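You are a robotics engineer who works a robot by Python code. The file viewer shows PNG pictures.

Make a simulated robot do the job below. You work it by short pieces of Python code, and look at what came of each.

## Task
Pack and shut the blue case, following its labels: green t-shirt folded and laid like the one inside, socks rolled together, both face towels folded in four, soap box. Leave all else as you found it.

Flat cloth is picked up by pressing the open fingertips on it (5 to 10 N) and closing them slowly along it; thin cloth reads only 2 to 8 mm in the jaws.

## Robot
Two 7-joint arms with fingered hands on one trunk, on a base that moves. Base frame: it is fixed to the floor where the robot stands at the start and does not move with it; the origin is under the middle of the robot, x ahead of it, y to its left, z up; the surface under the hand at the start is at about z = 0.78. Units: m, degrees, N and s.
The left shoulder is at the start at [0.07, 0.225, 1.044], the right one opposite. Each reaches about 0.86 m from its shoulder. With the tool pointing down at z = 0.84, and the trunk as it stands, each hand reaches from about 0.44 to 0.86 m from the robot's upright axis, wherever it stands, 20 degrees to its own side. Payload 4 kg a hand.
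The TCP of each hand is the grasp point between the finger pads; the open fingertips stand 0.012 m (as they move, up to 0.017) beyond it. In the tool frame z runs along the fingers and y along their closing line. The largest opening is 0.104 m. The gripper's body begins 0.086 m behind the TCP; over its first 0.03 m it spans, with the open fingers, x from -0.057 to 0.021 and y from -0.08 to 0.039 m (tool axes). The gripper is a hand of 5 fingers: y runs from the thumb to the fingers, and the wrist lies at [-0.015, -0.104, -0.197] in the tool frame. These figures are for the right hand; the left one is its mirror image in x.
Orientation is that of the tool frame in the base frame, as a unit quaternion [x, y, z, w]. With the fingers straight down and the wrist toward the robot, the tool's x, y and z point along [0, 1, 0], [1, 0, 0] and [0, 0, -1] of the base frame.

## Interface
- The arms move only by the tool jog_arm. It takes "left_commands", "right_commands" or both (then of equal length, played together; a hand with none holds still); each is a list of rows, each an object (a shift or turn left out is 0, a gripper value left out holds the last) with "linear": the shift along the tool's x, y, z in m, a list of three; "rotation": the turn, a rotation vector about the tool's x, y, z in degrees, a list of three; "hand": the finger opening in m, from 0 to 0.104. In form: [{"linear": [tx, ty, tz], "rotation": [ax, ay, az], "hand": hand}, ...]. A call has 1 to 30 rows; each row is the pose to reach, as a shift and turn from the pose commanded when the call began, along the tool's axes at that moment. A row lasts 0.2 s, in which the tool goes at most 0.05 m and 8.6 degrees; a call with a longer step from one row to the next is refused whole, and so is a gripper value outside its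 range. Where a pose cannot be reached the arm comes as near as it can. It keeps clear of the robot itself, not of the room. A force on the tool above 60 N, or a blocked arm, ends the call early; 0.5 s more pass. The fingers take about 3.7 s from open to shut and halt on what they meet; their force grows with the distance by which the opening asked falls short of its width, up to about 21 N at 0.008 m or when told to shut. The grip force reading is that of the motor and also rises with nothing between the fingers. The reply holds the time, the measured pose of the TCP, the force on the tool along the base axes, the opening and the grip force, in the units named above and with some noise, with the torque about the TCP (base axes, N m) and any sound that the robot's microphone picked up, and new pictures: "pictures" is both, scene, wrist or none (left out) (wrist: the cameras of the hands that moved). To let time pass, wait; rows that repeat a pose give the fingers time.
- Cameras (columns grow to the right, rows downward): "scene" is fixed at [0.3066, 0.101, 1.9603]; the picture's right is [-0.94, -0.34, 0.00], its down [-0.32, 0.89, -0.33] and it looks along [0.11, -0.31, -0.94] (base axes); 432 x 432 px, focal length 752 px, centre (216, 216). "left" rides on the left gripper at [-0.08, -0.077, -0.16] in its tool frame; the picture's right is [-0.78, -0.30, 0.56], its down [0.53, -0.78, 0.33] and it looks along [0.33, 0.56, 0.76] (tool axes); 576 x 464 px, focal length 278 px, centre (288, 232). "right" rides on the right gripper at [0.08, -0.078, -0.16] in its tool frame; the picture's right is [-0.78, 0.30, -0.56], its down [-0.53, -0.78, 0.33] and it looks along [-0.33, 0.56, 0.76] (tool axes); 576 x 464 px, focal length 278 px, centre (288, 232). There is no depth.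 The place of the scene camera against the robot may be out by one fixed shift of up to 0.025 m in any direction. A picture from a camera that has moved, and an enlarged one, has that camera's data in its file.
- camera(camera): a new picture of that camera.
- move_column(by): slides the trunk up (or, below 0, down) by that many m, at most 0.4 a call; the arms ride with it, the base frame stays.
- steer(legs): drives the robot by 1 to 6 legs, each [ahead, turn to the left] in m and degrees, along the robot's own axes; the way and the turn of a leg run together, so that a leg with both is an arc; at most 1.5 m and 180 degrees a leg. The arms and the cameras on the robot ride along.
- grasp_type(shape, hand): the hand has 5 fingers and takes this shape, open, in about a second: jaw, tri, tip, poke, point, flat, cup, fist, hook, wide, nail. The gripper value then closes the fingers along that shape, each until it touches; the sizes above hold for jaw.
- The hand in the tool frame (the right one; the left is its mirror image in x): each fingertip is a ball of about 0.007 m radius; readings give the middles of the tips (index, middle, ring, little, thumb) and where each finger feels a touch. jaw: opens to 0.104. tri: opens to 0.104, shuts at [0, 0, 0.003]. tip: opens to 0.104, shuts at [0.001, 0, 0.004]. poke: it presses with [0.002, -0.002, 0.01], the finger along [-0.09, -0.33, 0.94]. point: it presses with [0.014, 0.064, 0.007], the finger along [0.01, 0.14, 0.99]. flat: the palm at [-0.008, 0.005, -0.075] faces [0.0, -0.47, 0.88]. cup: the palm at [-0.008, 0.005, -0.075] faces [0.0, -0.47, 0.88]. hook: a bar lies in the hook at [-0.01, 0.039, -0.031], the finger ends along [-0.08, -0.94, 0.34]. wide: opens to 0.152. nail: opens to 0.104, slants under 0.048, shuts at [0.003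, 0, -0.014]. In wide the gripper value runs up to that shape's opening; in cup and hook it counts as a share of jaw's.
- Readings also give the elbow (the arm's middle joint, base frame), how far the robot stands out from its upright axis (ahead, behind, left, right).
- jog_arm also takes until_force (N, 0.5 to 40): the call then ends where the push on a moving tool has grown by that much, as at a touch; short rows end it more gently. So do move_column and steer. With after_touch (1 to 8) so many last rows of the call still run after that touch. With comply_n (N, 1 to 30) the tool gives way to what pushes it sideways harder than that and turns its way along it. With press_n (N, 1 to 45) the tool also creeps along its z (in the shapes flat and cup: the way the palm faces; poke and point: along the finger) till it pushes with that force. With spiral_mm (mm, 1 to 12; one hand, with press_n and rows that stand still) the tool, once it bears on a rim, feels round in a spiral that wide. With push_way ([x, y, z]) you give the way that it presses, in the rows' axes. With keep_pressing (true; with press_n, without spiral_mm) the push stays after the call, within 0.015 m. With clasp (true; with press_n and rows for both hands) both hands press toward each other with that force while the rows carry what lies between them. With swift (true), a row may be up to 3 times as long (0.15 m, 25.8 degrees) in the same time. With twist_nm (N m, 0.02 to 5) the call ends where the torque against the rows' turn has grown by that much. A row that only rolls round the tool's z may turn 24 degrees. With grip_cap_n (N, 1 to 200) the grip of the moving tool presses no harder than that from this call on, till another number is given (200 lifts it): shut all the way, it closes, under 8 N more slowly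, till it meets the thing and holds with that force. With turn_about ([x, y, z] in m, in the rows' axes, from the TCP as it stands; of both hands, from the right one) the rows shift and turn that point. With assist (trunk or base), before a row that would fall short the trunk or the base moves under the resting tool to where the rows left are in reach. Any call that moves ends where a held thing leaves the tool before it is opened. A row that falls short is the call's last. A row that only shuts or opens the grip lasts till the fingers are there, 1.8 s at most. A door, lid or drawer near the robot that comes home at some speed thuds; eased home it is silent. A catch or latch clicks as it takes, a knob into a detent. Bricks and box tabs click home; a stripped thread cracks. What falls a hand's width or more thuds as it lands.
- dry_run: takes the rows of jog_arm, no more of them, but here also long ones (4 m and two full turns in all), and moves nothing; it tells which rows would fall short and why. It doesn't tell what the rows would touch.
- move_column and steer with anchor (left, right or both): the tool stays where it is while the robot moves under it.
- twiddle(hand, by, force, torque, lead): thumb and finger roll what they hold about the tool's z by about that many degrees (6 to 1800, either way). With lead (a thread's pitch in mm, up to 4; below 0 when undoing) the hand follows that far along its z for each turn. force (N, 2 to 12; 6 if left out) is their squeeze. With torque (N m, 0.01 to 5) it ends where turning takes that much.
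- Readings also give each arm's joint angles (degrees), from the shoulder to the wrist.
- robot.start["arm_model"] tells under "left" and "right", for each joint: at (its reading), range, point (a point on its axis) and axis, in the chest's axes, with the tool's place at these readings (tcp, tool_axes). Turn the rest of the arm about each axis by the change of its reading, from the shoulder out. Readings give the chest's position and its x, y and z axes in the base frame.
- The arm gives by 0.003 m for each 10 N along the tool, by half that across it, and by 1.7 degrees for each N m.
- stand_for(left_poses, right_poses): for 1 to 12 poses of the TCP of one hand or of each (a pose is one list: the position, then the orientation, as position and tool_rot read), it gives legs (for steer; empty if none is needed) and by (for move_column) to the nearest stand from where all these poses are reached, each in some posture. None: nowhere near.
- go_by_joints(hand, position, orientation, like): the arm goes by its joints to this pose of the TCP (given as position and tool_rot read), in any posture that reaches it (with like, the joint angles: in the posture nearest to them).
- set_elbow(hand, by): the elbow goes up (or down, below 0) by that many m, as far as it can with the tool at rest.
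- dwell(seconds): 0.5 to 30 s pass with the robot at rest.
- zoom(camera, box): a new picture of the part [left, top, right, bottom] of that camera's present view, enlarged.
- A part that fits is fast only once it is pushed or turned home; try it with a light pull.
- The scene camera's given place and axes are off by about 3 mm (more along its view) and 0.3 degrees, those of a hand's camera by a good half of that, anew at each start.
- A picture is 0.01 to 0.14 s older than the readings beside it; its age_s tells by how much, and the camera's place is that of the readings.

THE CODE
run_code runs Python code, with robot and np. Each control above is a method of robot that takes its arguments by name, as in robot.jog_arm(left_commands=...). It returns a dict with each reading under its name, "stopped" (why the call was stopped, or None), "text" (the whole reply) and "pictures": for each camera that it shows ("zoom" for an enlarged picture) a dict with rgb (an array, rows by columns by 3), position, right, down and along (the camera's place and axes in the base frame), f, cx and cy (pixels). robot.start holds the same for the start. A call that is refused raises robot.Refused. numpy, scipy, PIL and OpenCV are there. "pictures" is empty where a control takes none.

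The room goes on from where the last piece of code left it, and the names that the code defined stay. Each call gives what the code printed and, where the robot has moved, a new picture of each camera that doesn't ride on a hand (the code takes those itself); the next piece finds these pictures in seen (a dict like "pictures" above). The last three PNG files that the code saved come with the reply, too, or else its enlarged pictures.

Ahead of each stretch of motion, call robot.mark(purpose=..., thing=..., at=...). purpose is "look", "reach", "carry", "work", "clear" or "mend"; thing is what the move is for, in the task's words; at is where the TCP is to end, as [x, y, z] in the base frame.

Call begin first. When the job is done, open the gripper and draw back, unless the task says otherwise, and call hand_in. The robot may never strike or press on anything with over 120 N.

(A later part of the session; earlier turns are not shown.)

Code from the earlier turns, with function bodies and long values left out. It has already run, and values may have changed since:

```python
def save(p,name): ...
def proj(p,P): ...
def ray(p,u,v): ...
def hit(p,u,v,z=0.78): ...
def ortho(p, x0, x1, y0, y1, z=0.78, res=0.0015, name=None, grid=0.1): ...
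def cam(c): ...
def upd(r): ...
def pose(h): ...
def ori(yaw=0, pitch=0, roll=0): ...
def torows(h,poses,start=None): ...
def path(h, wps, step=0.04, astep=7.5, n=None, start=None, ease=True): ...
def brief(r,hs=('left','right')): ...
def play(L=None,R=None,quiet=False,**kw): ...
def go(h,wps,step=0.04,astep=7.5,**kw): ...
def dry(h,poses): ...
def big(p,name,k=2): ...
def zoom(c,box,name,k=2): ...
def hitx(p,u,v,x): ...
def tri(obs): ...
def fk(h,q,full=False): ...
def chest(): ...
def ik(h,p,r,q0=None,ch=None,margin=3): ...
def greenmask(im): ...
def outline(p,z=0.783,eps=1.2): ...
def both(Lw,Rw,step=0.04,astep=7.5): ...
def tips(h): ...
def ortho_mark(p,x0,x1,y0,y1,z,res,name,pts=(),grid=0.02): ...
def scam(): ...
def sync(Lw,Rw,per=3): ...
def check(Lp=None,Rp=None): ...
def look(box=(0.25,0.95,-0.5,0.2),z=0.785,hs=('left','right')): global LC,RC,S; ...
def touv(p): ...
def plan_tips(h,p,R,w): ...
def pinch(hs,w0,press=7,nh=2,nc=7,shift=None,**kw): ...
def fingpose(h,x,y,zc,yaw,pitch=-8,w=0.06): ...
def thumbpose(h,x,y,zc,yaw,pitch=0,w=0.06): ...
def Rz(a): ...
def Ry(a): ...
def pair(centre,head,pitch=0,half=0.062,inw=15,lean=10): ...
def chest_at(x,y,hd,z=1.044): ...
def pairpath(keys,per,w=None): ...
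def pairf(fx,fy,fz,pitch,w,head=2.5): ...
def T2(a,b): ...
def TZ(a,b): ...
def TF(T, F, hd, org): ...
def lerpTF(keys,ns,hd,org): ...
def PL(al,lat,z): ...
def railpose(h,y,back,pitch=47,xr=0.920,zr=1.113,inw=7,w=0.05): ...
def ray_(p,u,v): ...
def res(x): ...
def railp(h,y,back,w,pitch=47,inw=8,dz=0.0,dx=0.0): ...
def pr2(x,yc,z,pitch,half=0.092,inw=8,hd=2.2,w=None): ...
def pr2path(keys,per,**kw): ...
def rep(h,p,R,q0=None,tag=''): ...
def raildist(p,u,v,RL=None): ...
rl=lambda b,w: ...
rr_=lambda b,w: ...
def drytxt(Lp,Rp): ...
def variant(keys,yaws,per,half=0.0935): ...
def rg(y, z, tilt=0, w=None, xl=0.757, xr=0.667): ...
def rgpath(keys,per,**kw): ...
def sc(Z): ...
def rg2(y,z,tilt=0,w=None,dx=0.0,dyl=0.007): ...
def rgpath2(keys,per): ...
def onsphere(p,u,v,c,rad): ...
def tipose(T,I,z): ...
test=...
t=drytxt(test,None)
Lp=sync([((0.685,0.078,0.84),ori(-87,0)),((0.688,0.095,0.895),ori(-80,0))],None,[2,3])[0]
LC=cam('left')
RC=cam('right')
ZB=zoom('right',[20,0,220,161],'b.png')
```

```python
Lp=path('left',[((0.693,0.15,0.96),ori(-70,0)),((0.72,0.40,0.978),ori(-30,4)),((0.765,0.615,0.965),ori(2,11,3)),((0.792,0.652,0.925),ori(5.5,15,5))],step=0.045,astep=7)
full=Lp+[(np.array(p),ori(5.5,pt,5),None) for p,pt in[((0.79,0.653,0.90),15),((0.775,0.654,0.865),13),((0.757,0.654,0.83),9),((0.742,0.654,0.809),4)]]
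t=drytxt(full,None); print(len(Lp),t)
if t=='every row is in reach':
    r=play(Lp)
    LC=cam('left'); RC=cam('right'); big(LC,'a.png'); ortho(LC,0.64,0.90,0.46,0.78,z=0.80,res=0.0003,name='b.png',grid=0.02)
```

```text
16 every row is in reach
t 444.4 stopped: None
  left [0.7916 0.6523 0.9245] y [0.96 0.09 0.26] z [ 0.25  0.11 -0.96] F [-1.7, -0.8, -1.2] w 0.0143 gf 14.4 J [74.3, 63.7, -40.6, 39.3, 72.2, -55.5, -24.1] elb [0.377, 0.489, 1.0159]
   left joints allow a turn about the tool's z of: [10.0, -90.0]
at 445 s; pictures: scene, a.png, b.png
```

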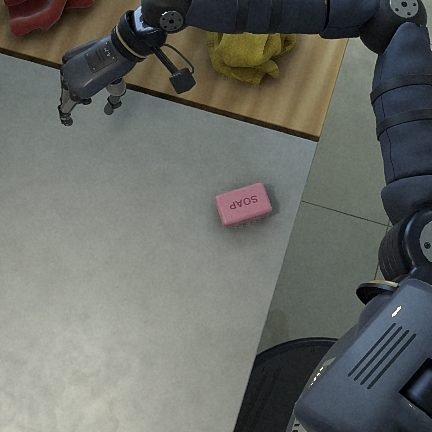

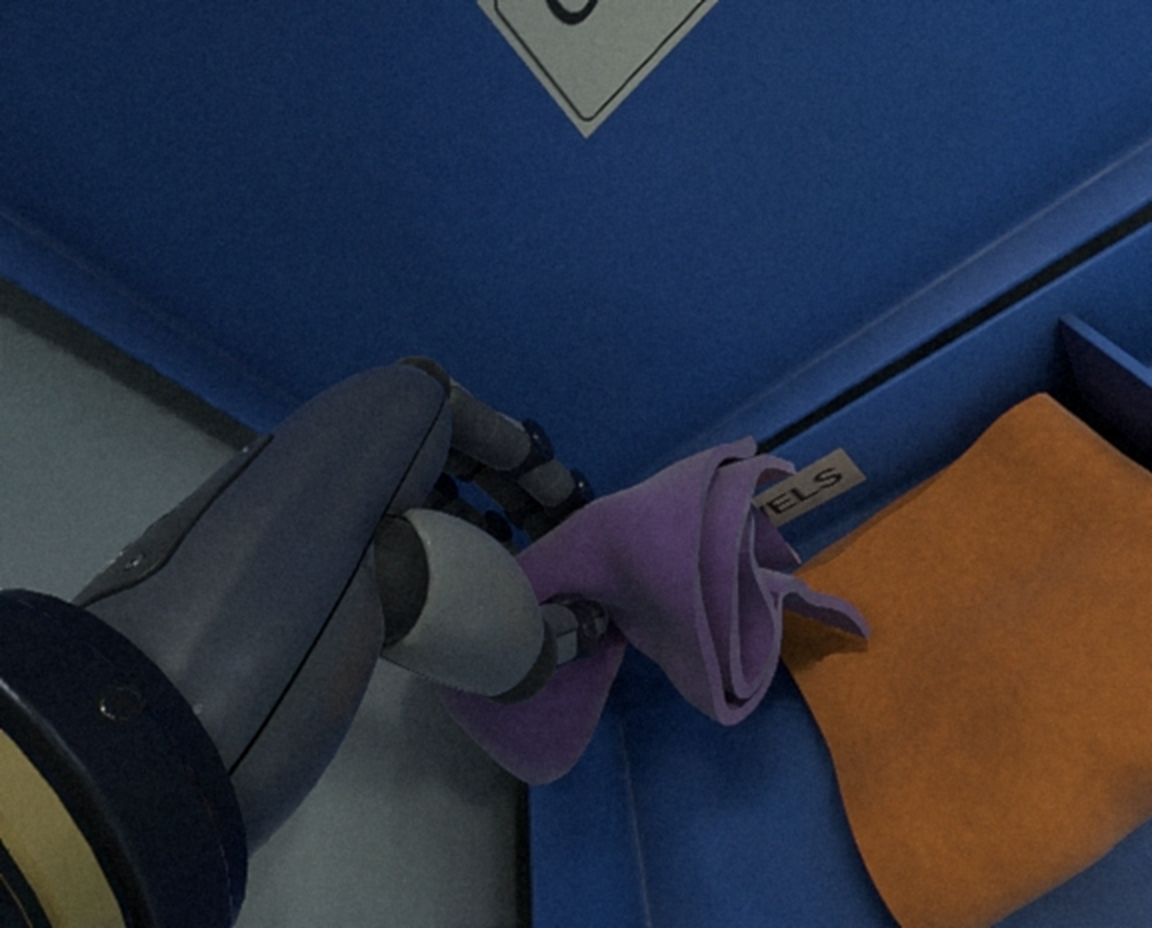

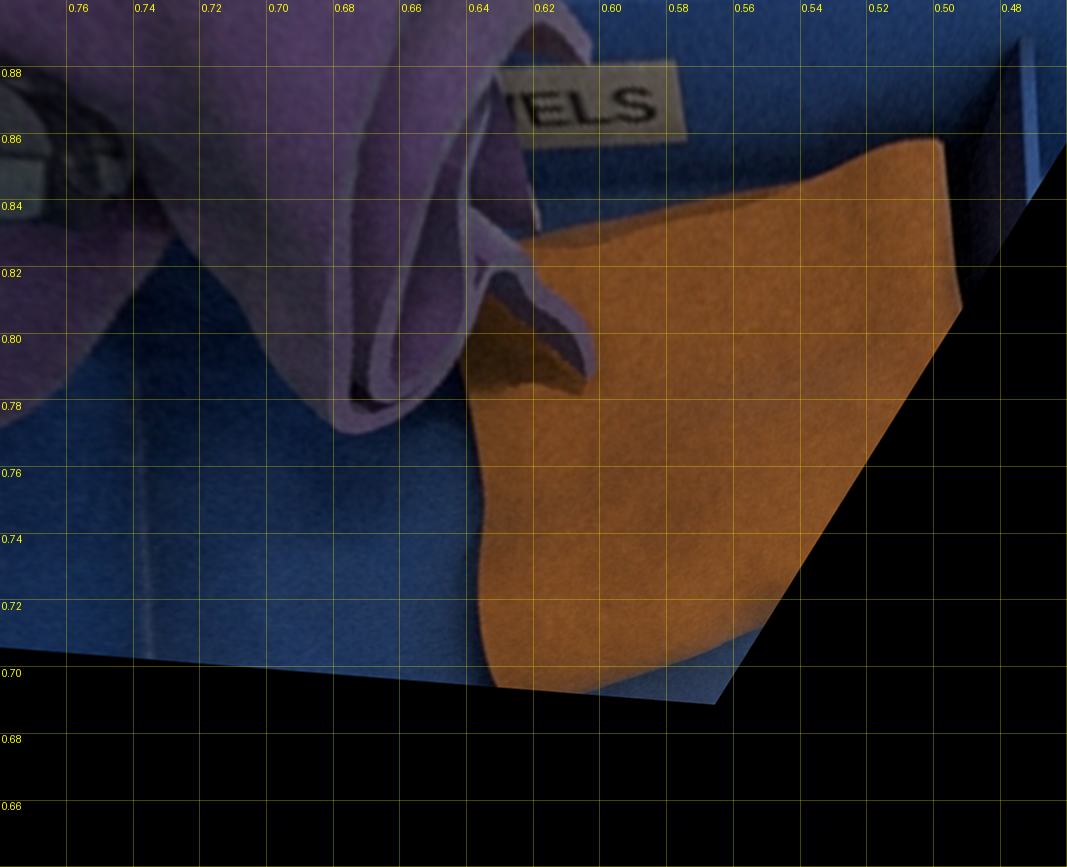

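```python
print([np.round(hit(LC,540/2,785/2,z),3) for z in(0.91,0.89,0.87)],np.round(hit(LC,866/2,636/2,0.815),3))
Lp=sync([((0.813,0.654,0.932),ori(5.5,21,5)),((0.809,0.654,0.905),ori(5.5,20,5)),((0.786,0.654,0.868),ori(5.5,16,5))],None,[3,3,3])[0]
if check(Lp):
    r=play(Lp)
    LC=cam('left'); big(LC,'a.png'); ZA=zoom('left',[300,200,480,400],'b.png')
```

```text
[array([0.734, 0.691, 0.91 ]), array([0.74 , 0.711, 0.89 ]), array([0.747, 0.731, 0.87 ])] [0.782 0.601 0.815]
t 447.4 stopped: None
  left [0.7856 0.6542 0.8675] y [0.96 0.09 0.28] z [ 0.27  0.12 -0.96] F [-1.8, -0.9, -1.4] w 0.0126 gf 13.9 J [62.3, 67.1, -41.3, 44.6, 79.6, -45.8, -22.9] elb [0.353, 0.501, 0.993]
   left joints allow a turn about the tool's z of: [20.0, -100.0]
at 448 s; pictures: scene, a.png, b.png
```

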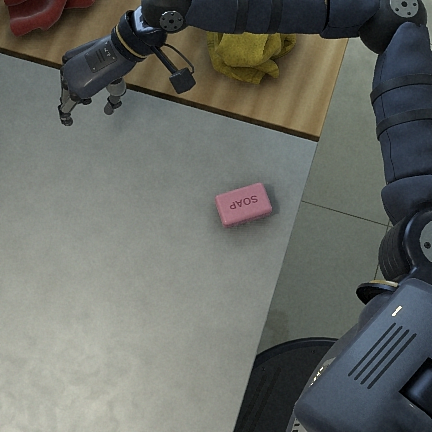

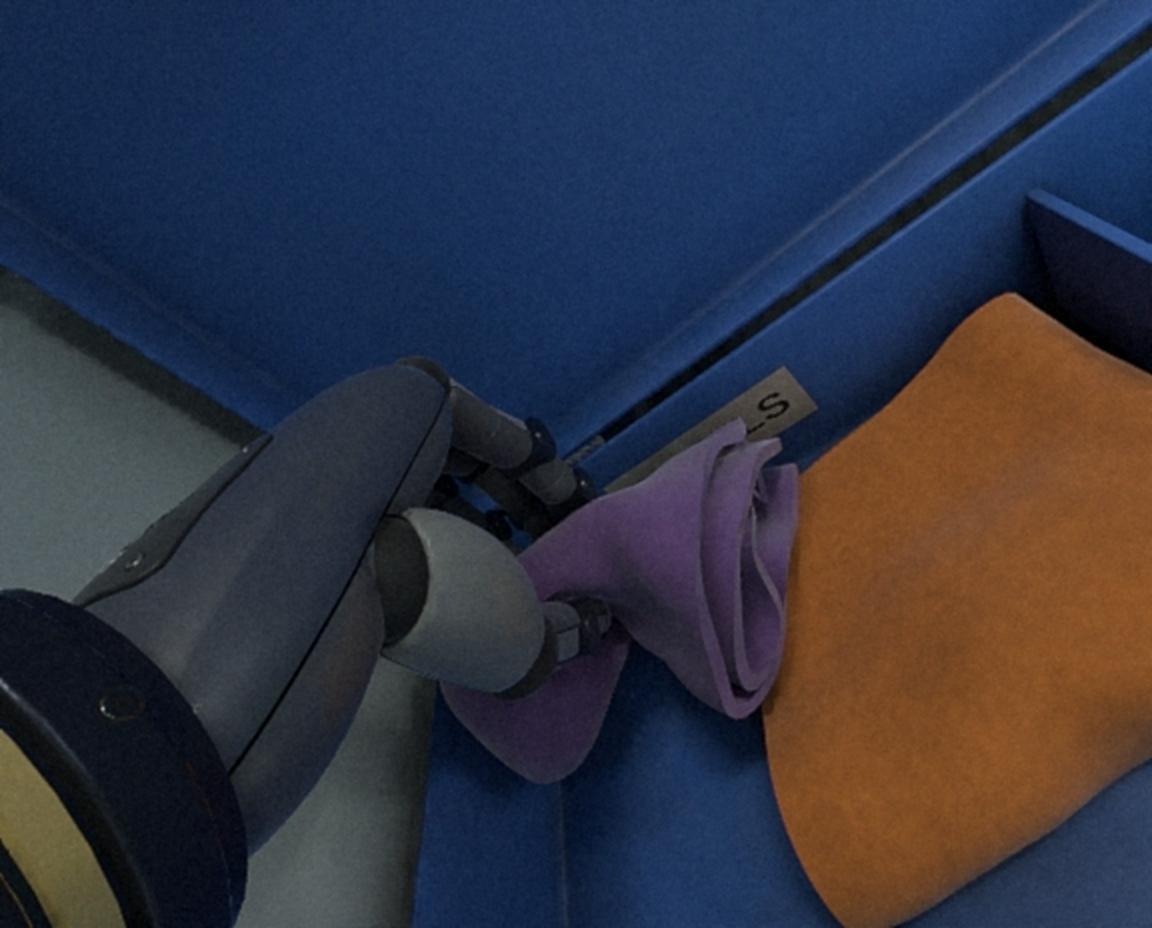

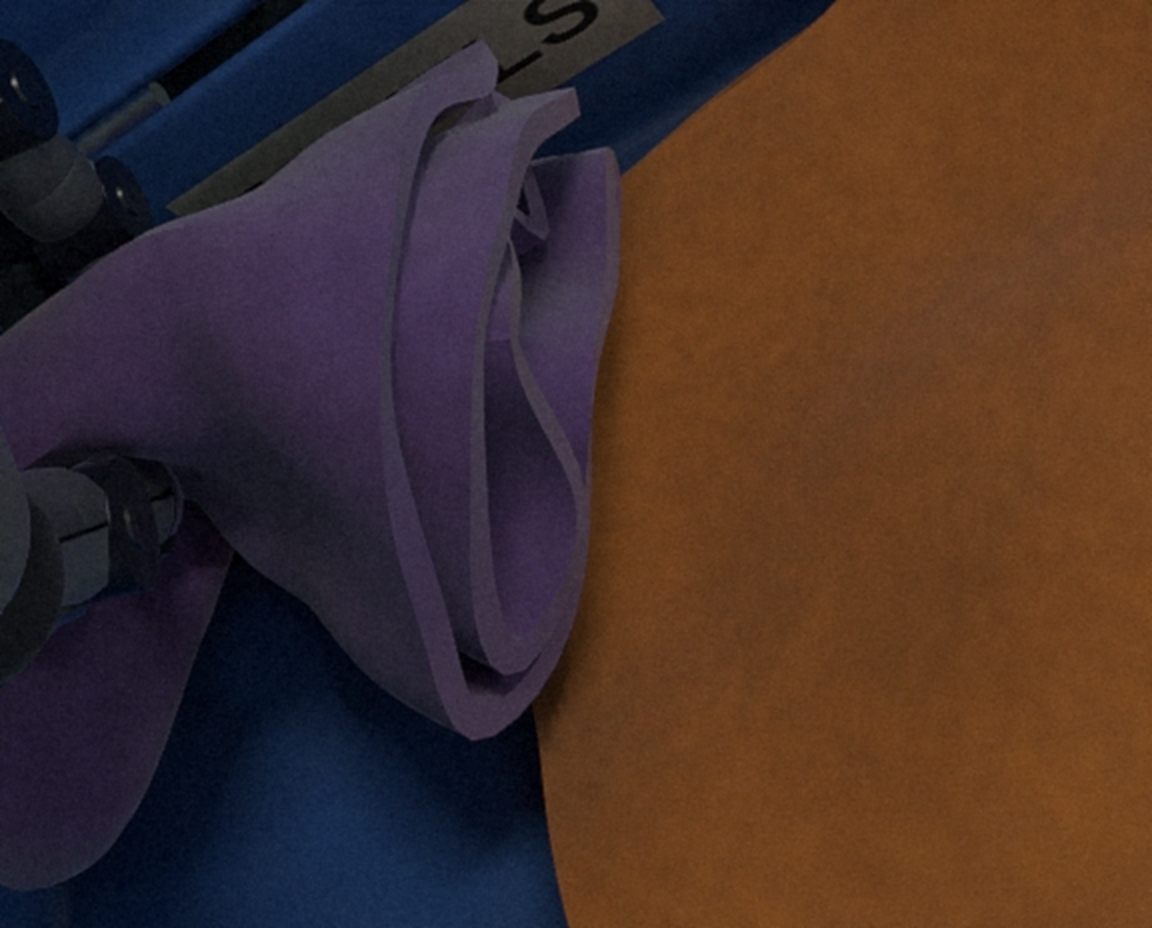

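```python
print([np.round(hit(LC,543/2,783/2,z),3) for z in(0.85,0.83,0.81)],np.round(hit(LC,797/2,465/2,0.812),3))
Lp=sync([((0.762,0.654,0.840),ori(5.5,13,5)),((0.740,0.654,0.816),ori(5.5,9,5))],None,[3,3])[0]
if check(Lp):
    r=play(Lp)
    LC=cam('left'); big(LC,'a.png'); ZA=zoom('left',[280,180,480,380],'b.png'); print(np.round(tips('left'),4))
```

```text
[array([0.73 , 0.693, 0.85 ]), array([0.737, 0.714, 0.83 ]), array([0.745, 0.734, 0.81 ])] [0.828 0.589 0.812]
t 449.2 stopped: None
  left [0.7401 0.653  0.8182] y [0.98 0.1  0.16] z [ 0.15  0.1  -0.98] F [0.8, -1.0, 1.5] w 0.0126 gf 14.4 J [52.7, 72.5, -42.1, 51.8, 82.4, -46.9, -17.9] elb [0.321, 0.516, 0.988]
   left joints allow a turn about the tool's z of: [20.0, -110.0]
[[0.7537 0.6479 0.8155]
 [0.7544 0.6649 0.8178]
 [0.749  0.6819 0.823 ]
 [0.7436 0.6943 0.8348]
 [0.7246 0.6568 0.814 ]]
at 449 s; pictures: scene, a.png, b.png
```

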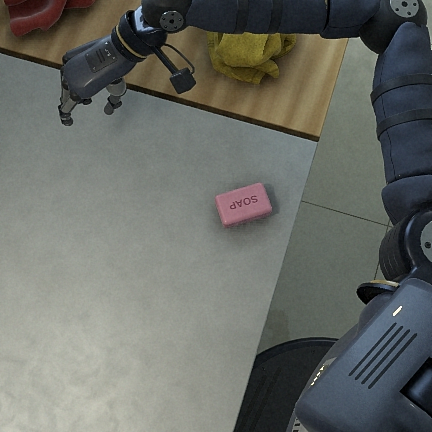

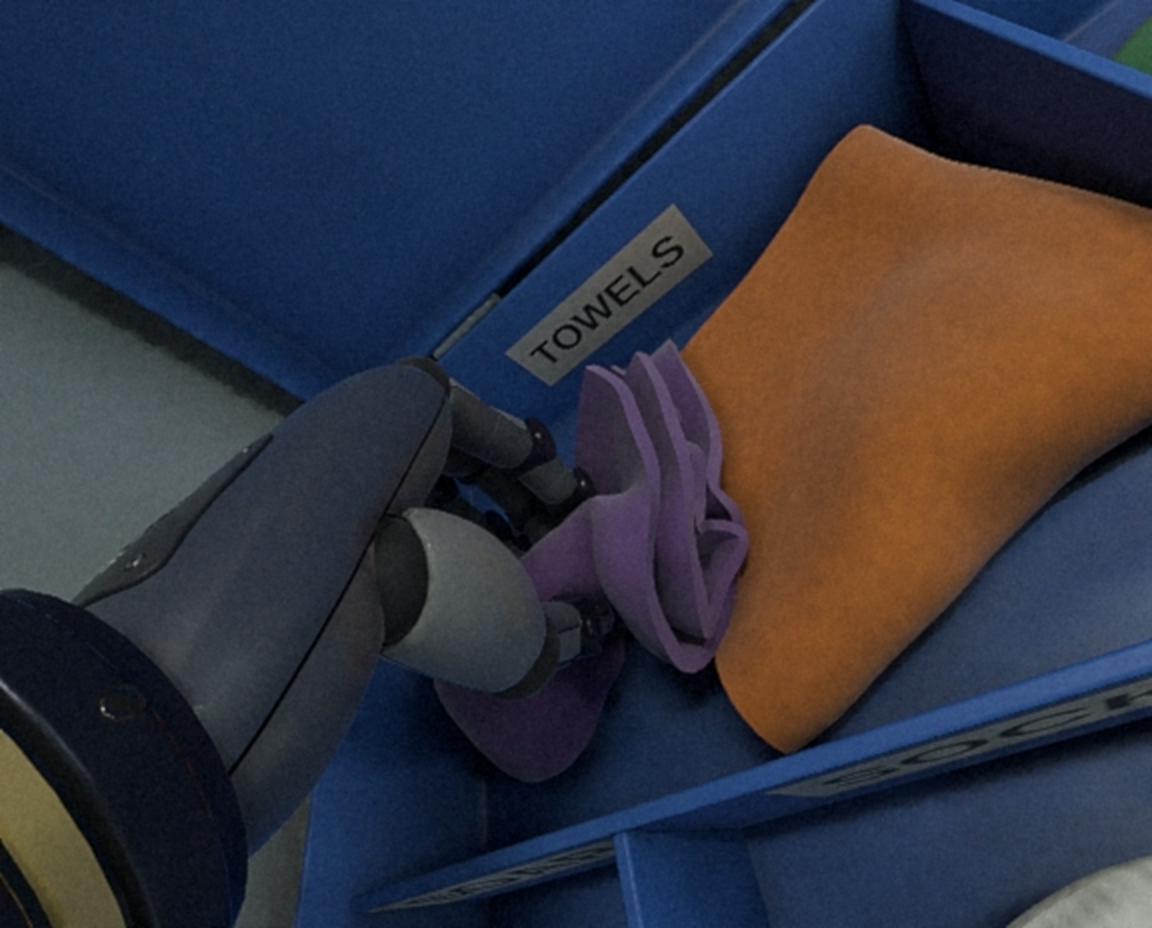

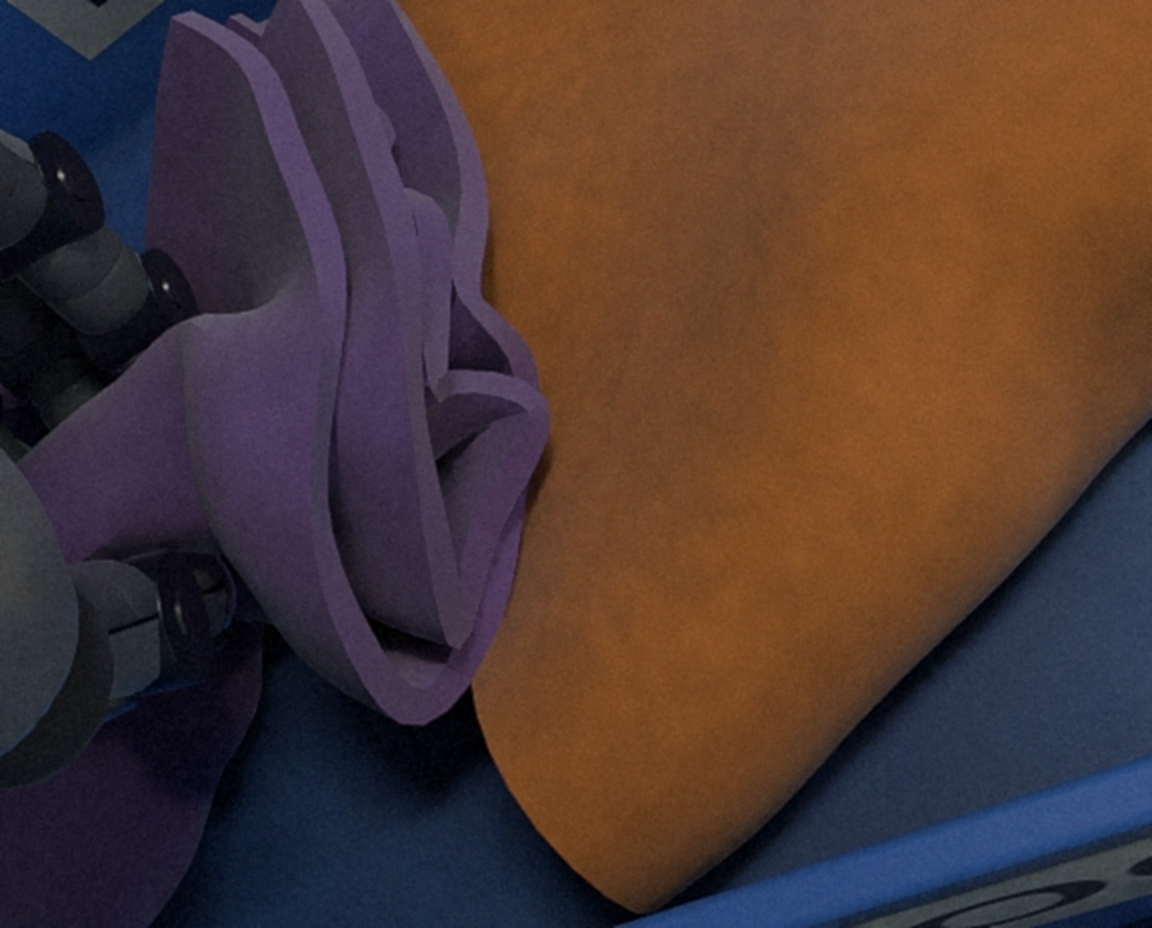

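```python
p0=pose('left')[0]
ws=np.r_[0.017,0.021,np.linspace(0.026,0.082,11),0.082]
Lp=[]
for i,w in enumerate(ws):
    s=min(1,(i+1)/3)
    Lp.append((np.array([p0[0]-0.001*s,0.6535,p0[2]-0.004*s]),ori(5.0,9-6*s,5-2*s),round(float(w),4)))
if check(Lp):
    r=play(Lp,press_n=3)
    LC=cam('left'); big(LC,'a.png'); ZA=zoom('left',[250,140,470,400],'b.png'); print(np.round(tips('left'),4))
```

```text
t 453.6 stopped: None
  left [0.7394 0.6542 0.8088] y [0.99 0.09 0.05] z [ 0.05  0.05 -1.  ] F [-2.6, 0.3, 2.3] w 0.0848 gf 0.1 J [60.1, 66.9, -42.5, 41.0, 80.7, -55.6, -24.7] elb [0.352, 0.5, 0.987]
   left joints allow a turn about the tool's z of: [10.0, -100.0]
[[0.7908 0.653  0.8066]
 [0.789  0.6696 0.8078]
 [0.785  0.6864 0.8124]
 [0.7805 0.6994 0.8272]
 [0.6914 0.6499 0.8035]]
at 455 s; pictures: scene, a.png, b.png
```

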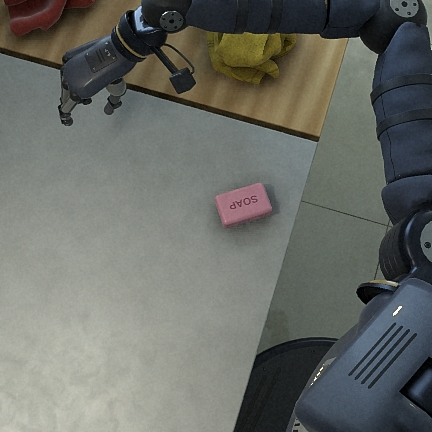

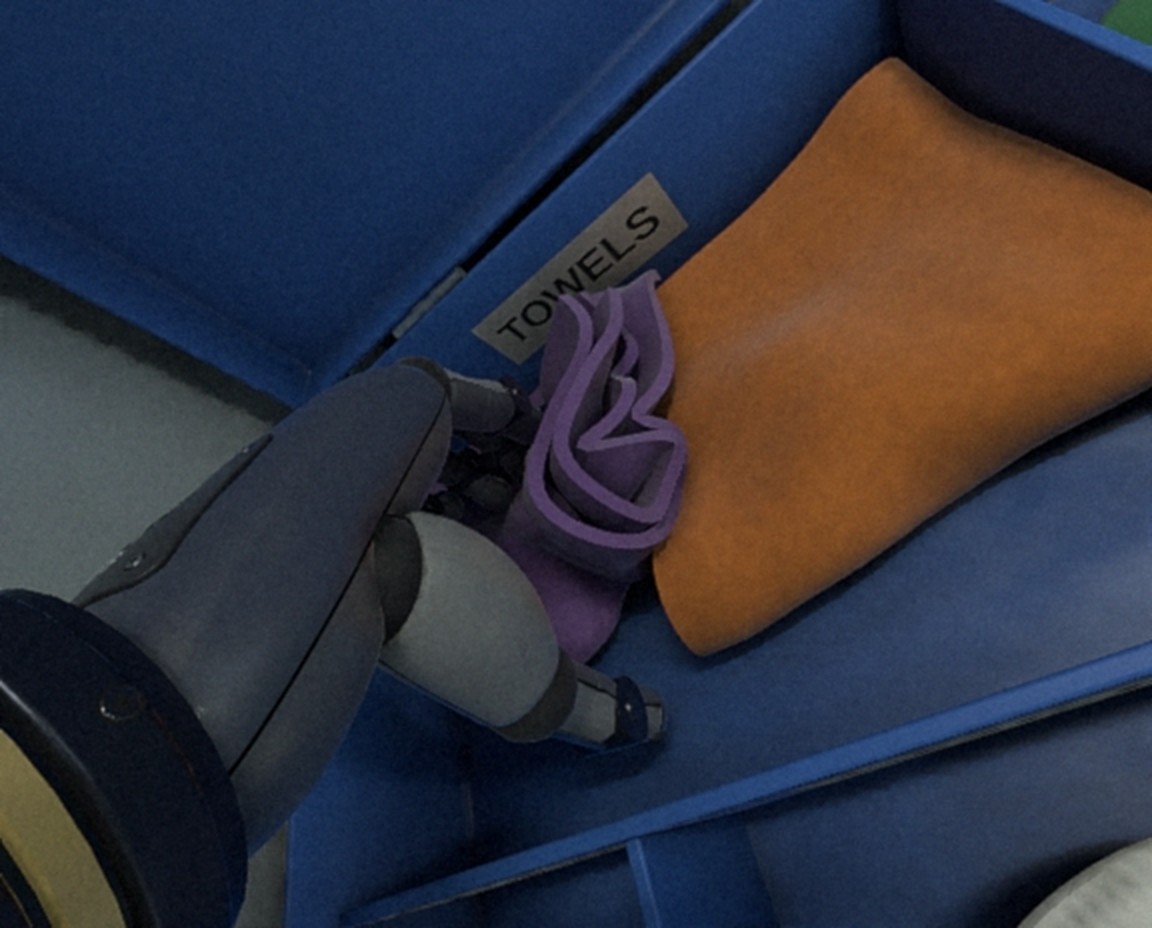

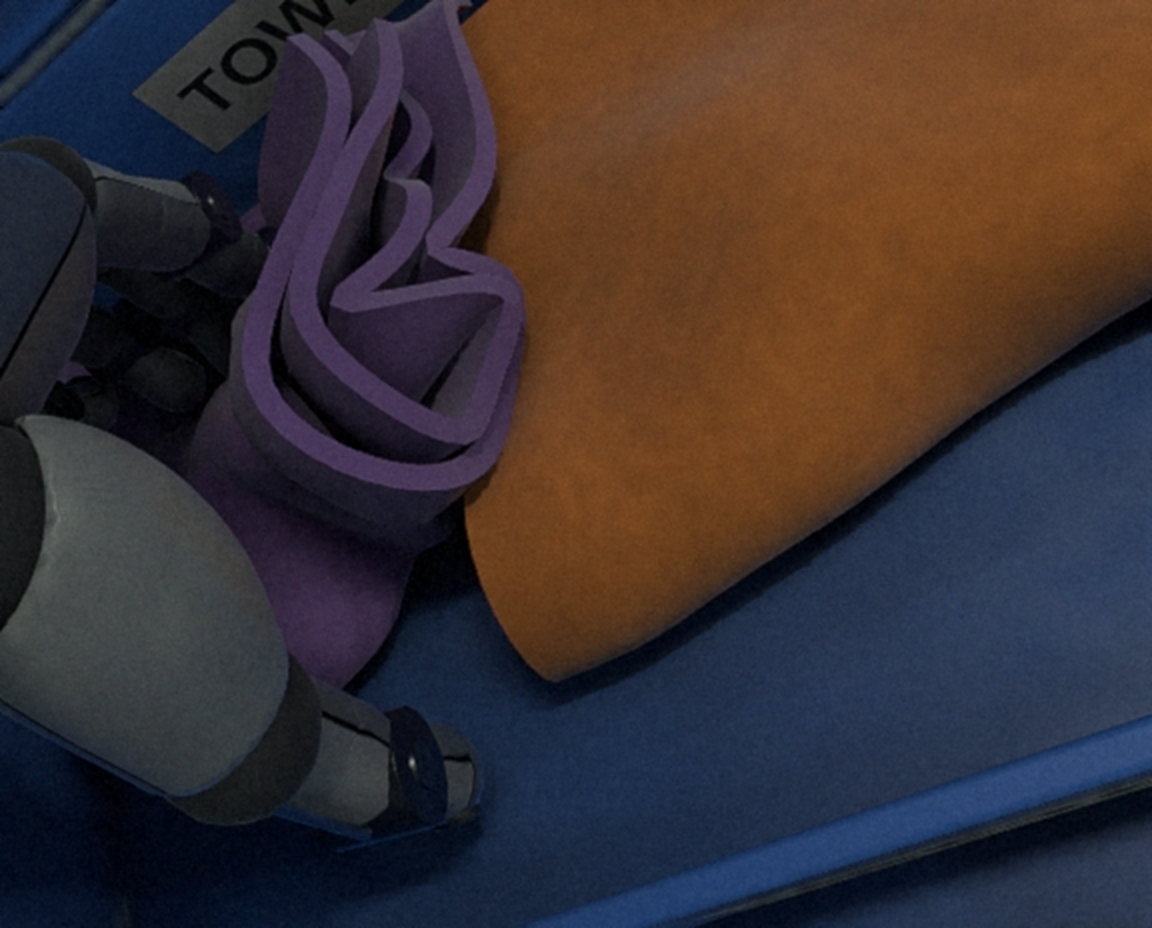

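```python
robot.mark(purpose='mend',thing='purple face towel',at=[0.735,0.66,0.88])
Lp=sync([((0.740,0.656,0.845),ori(5,5,3),0.083),((0.728,0.662,0.89),ori(5,4,3),0.07)],None,[2,3])[0]
r=play(Lp)
LC=cam('left'); big(LC,'a.png'); ZA=zoom('left',[250,180,470,400],'b.png'); ortho(LC,0.64,0.90,0.46,0.78,z=0.81,res=0.0003,name='c.png',grid=0.02)
```

```text
t 456.1 stopped: None
  left [0.7282 0.6623 0.8892] y [0.99 0.09 0.07] z [ 0.07  0.06 -1.  ] F [-0.3, 1.2, -1.2] w 0.0711 gf 0.1 J [68.8, 69.7, -41.1, 43.9, 76.1, -64.9, -23.1] elb [0.346, 0.508, 1.013]
   left joints allow a turn about the tool's z of: [20.0, -100.0]
at 456 s; pictures: scene, a.png, b.png, c.png
```

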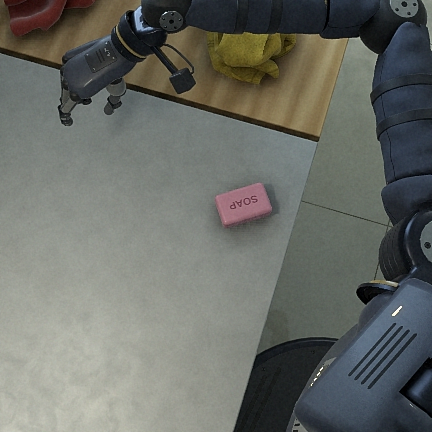

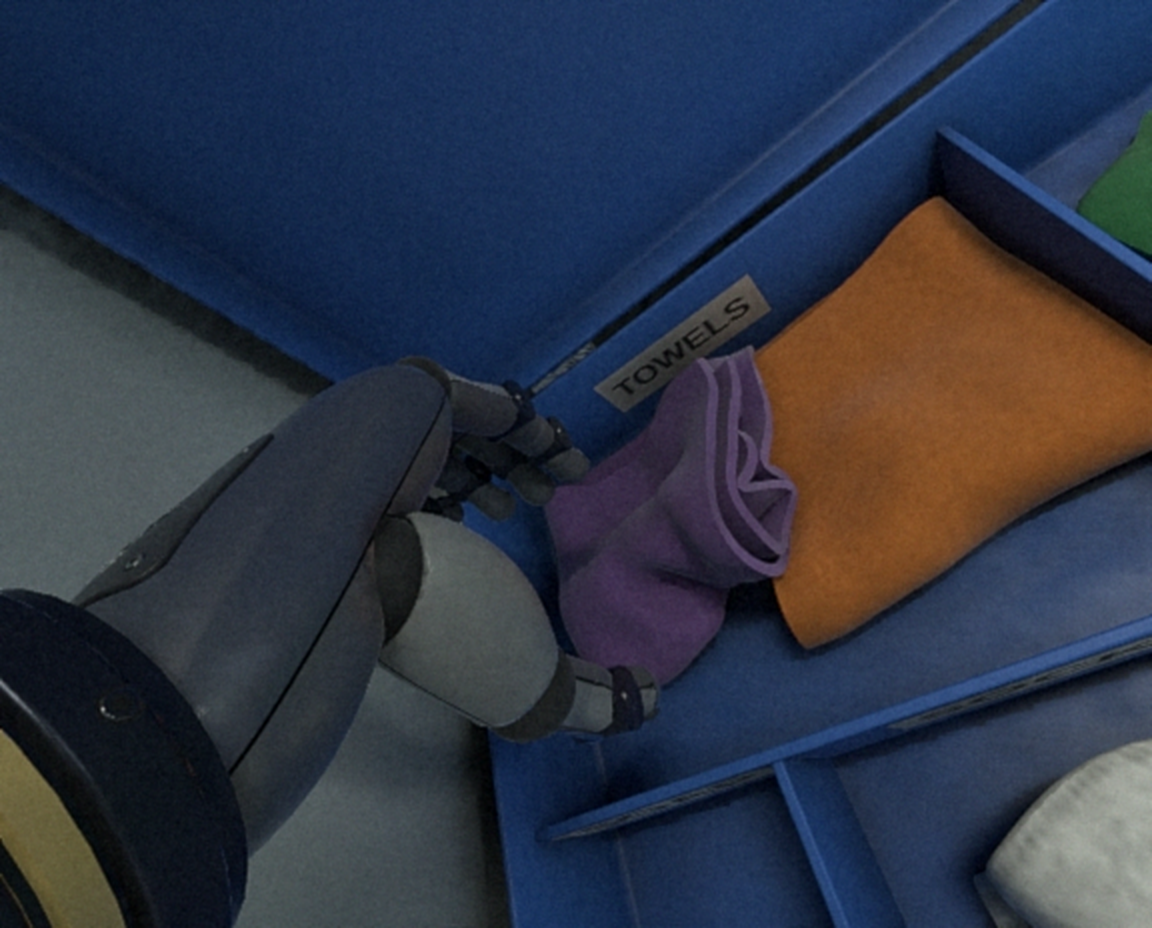

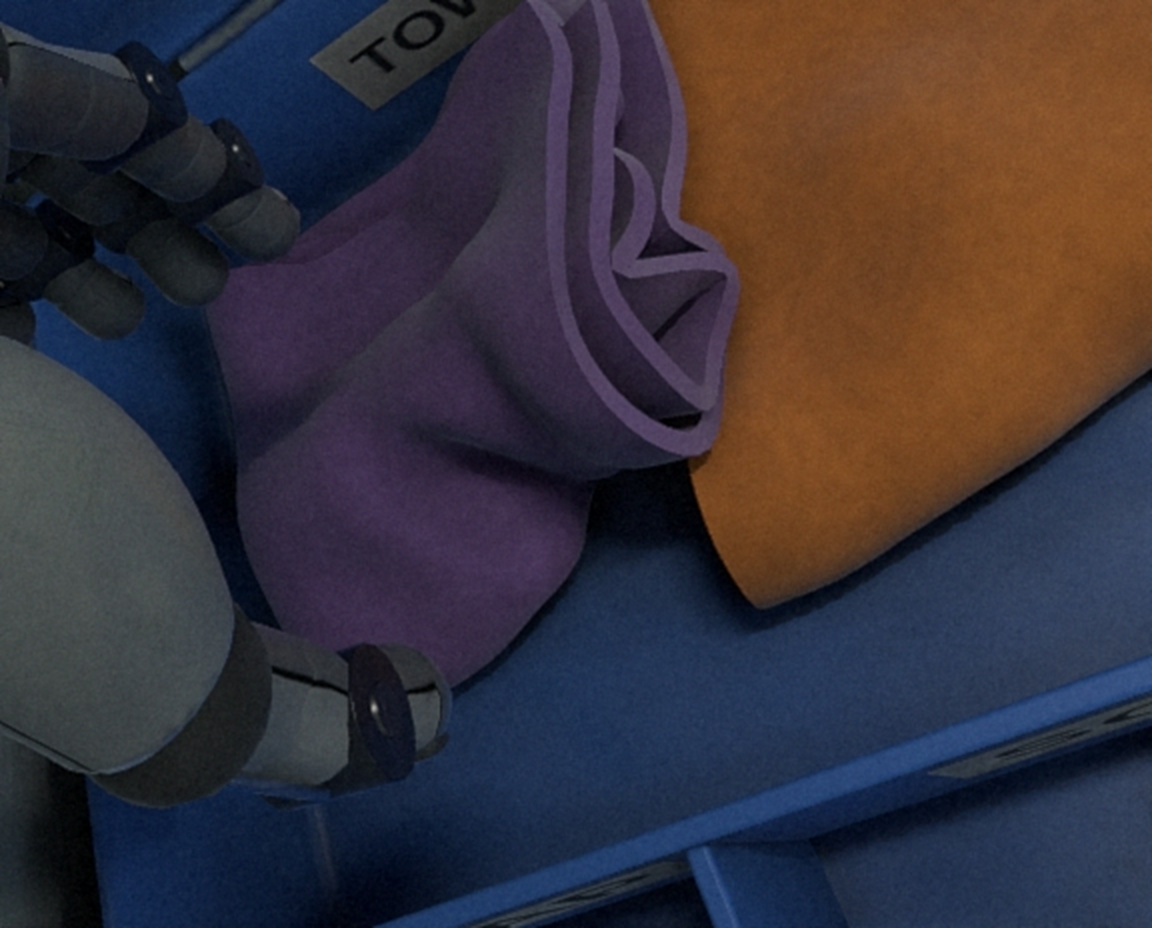

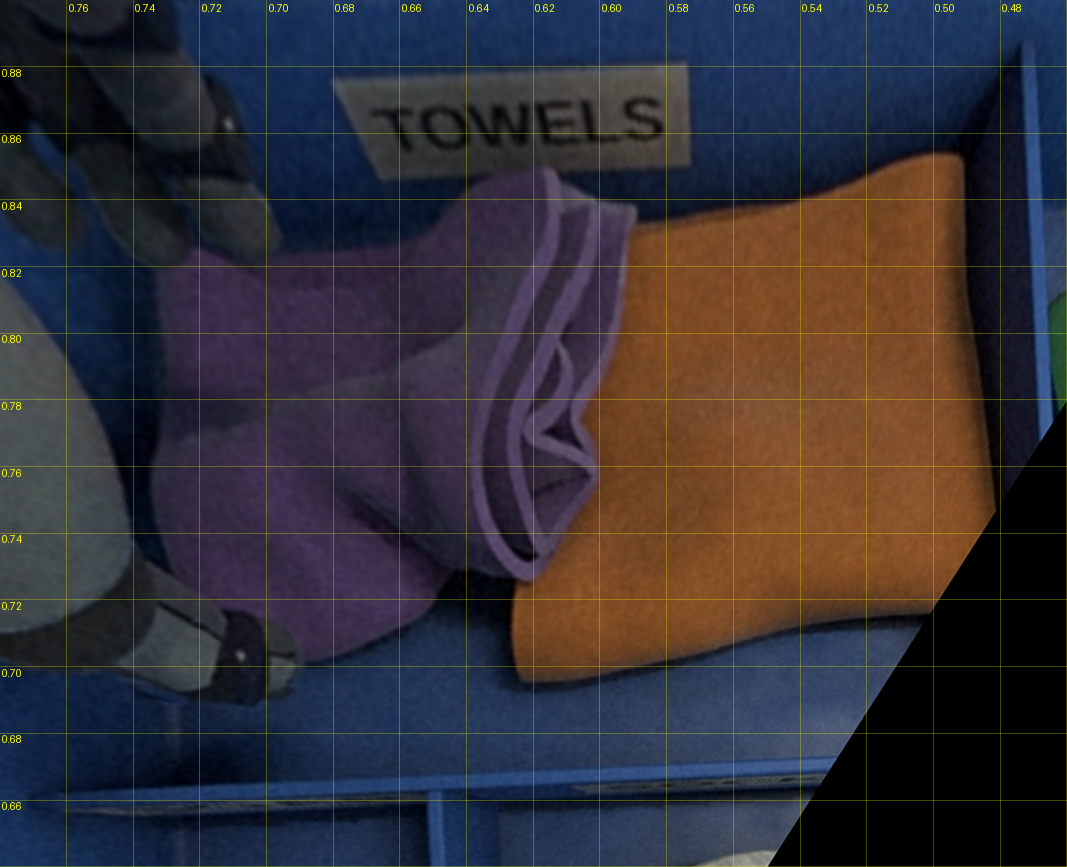

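```python
ZA0=ZA; LC0=LC
Lp=sync([((0.768,0.642,0.875),ori(6,4,3),0.05)],None,[4])[0]
if check(Lp):
    r=play(Lp)
    LC=cam('left'); big(LC,'a.png'); ZA=zoom('left',[250,180,470,400],'b.png'); print(np.round(tips('left'),4))
```

```text
t 457.4 stopped: None
  left [0.7688 0.6411 0.8751] y [0.99 0.1  0.07] z [ 0.06  0.06 -1.  ] F [-2.3, -0.3, -0.4] w 0.0473 gf 0.1 J [73.7, 61.7, -42.6, 35.8, 70.6, -62.9, -23.6] elb [0.386, 0.483, 1.011]
   left joints allow a turn about the tool's z of: [10.0, -90.0]
[[0.8004 0.6381 0.8731]
 [0.7985 0.6551 0.8735]
 [0.7993 0.6724 0.8782]
 [0.7989 0.6856 0.8918]
 [0.7377 0.6381 0.8697]]
at 457 s; pictures: scene, a.png, b.png
```

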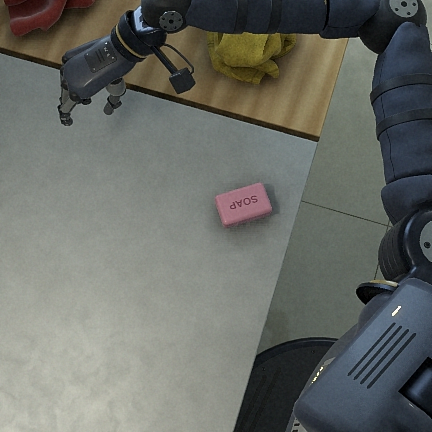

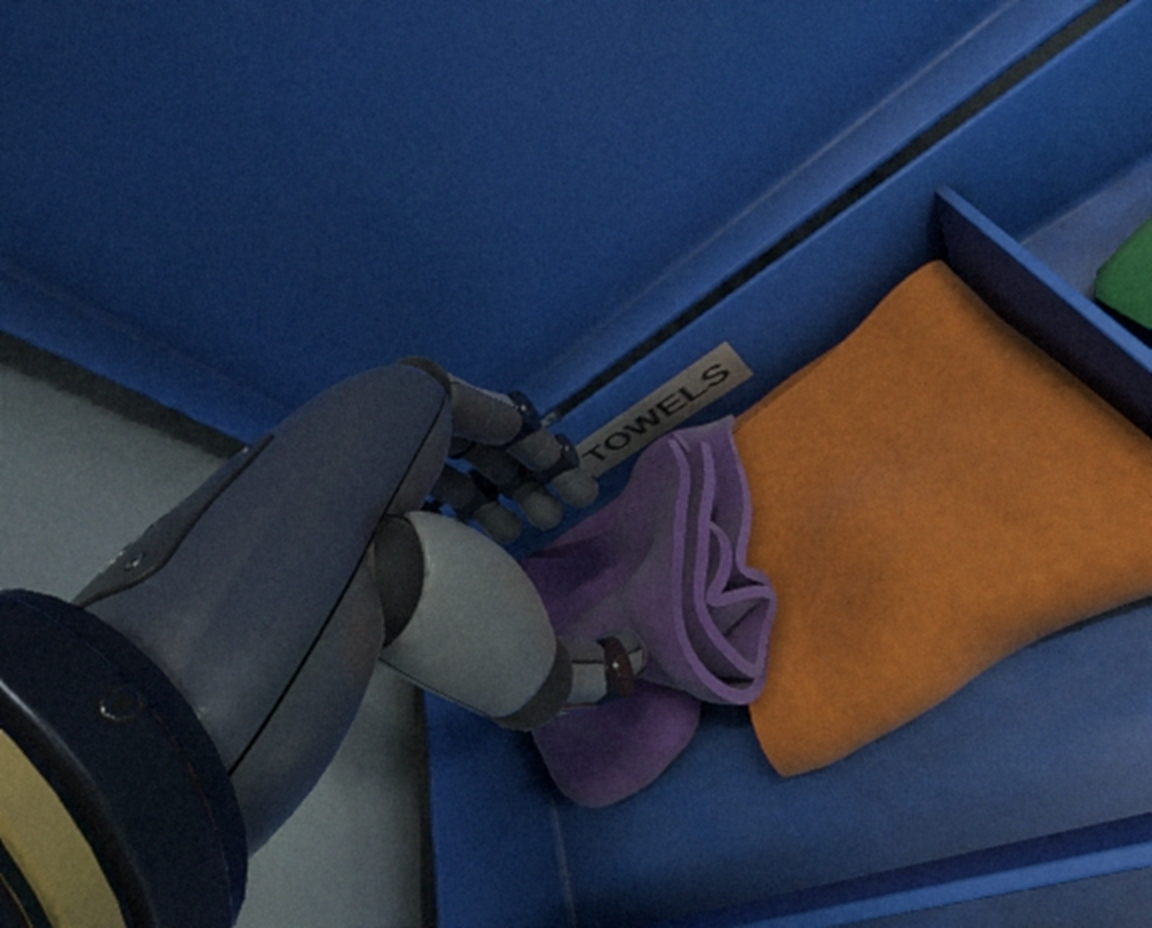

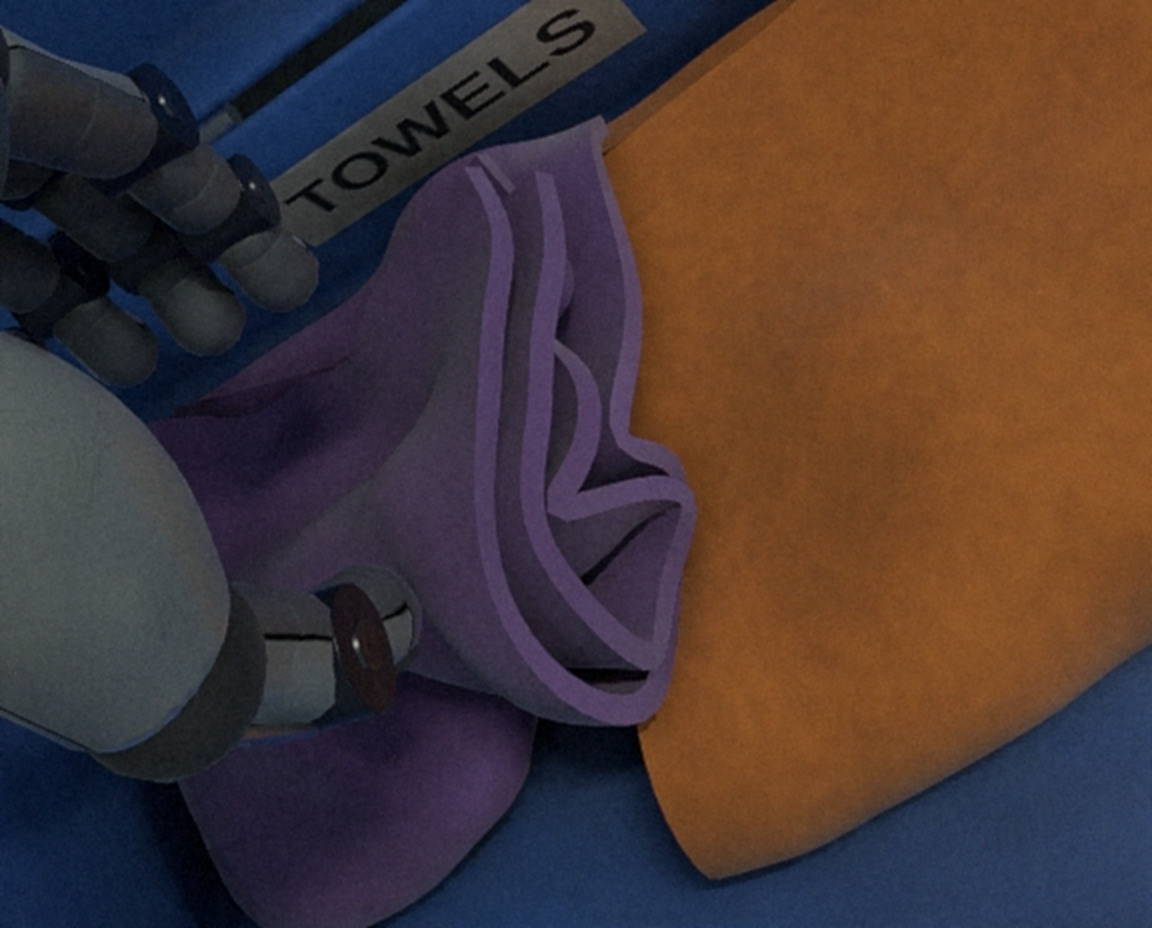

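```python
for nm,a,b in[('inner fold',(707,408),(652,668)),('outer fold',(700,453),(640,722)),('L2 knee',(735,268),(692,490)),('L2 Z tip',(622,270),(558,513)),('L1 wave',(672,225),(620,440)),('L2 top',(615,150),(556,342)),('L4 corner',(530,2),(468,168)),('orange corner',(760,607),(712,879)),('notch',(592,485),(537,718))]:
    q,e=tri([(ZA0,a[0]/2,a[1]/2),(ZA,b[0]/2,b[1]/2)]); print(nm,np.round(q,4),e)
for nm,a,b in[('L1 corner',(752,347),(733,416)),('L4 corner',(699,359),(669,435)),('L3 corner',(725,358),(701,439)),('orange far R',(938,197),(935,261)),('label TR',(749,275),(727,342))]:
    q,e=tri([(LC0,a[0]/2,a[1]/2),(LC,b[0]/2,b[1]/2)]); print(nm,np.round(q,4),e)
```

```text
inner fold [0.7262 0.6127 0.8309] [0.0001, 0.0001]
outer fold [0.719  0.617  0.8319] [0.0004, 0.0004]
L2 knee [0.7532 0.5991 0.8201] [0.0001, 0.0001]
L2 Z tip [0.7489 0.6125 0.8489] [0.0, 0.0]
L1 wave [0.7629 0.6048 0.8295] [0.0001, 0.0001]
L2 top [0.7841 0.6087 0.8307] [0.0005, 0.0005]
L4 corner [0.8202 0.6095 0.8425] [0.0002, 0.0002]
orange corner [0.6977 0.6247 0.8039] [0.0003, 0.0003]
notch [0.7286 0.6444 0.8106] [0.0003, 0.0003]
L1 corner [0.8389 0.5895 0.8072] [0.0001, 0.0001]
L4 corner [0.8247 0.6099 0.8387] [0.0006, 0.0006]
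L3 corner [0.8158 0.5985 0.8386] [0.0004, 0.0004]
orange far R [0.85   0.4931 0.813 ] [0.0003, 0.0003]
label TR [0.8537 0.5729 0.8359] [0.0001, 0.0001]
at 457 s; pictures: none, as the robot has not moved
```

```python
org=(0.740,0.640); hd=4
k1=(0.002,0.838,0.063,0.842); k2=(0.001,0.8015,0.063,0.810)
Lp=sync([TF(k1[:2],k1[2:],hd,org)],None,[3])[0]+lerpTF([k1,k2],[5],hd,org)
t=drytxt(Lp+lerpTF([k2,(-0.042,0.8,0.063,0.809)],[8],hd,org),None); print(t)
if t=='every row is in reach':
    r=play(Lp)
    LC=cam('left'); big(LC,'a.png'); ZA=zoom('left',[250,160,470,380],'b.png'); print(np.round(tips('left'),4))
```

```text
every row is in reach
t 459.5 stopped: None
  left [0.7697 0.6426 0.8155] y [0.99 0.08 0.14] z [ 0.14  0.   -0.99] F [-1.1, -0.6, 8.0] w 0.0481 gf 0.2 J [62.7, 61.1, -35.7, 33.0, 79.8, -54.7, -31.1] elb [0.378, 0.483, 0.981]
   left joints allow a turn about the tool's z of: [10.0, -90.0]
[[0.8025 0.6387 0.8167]
 [0.7998 0.6559 0.8154]
 [0.799  0.6728 0.8197]
 [0.7987 0.6878 0.8309]
 [0.7391 0.64   0.8079]]
at 459 s; pictures: scene, a.png, b.png
```

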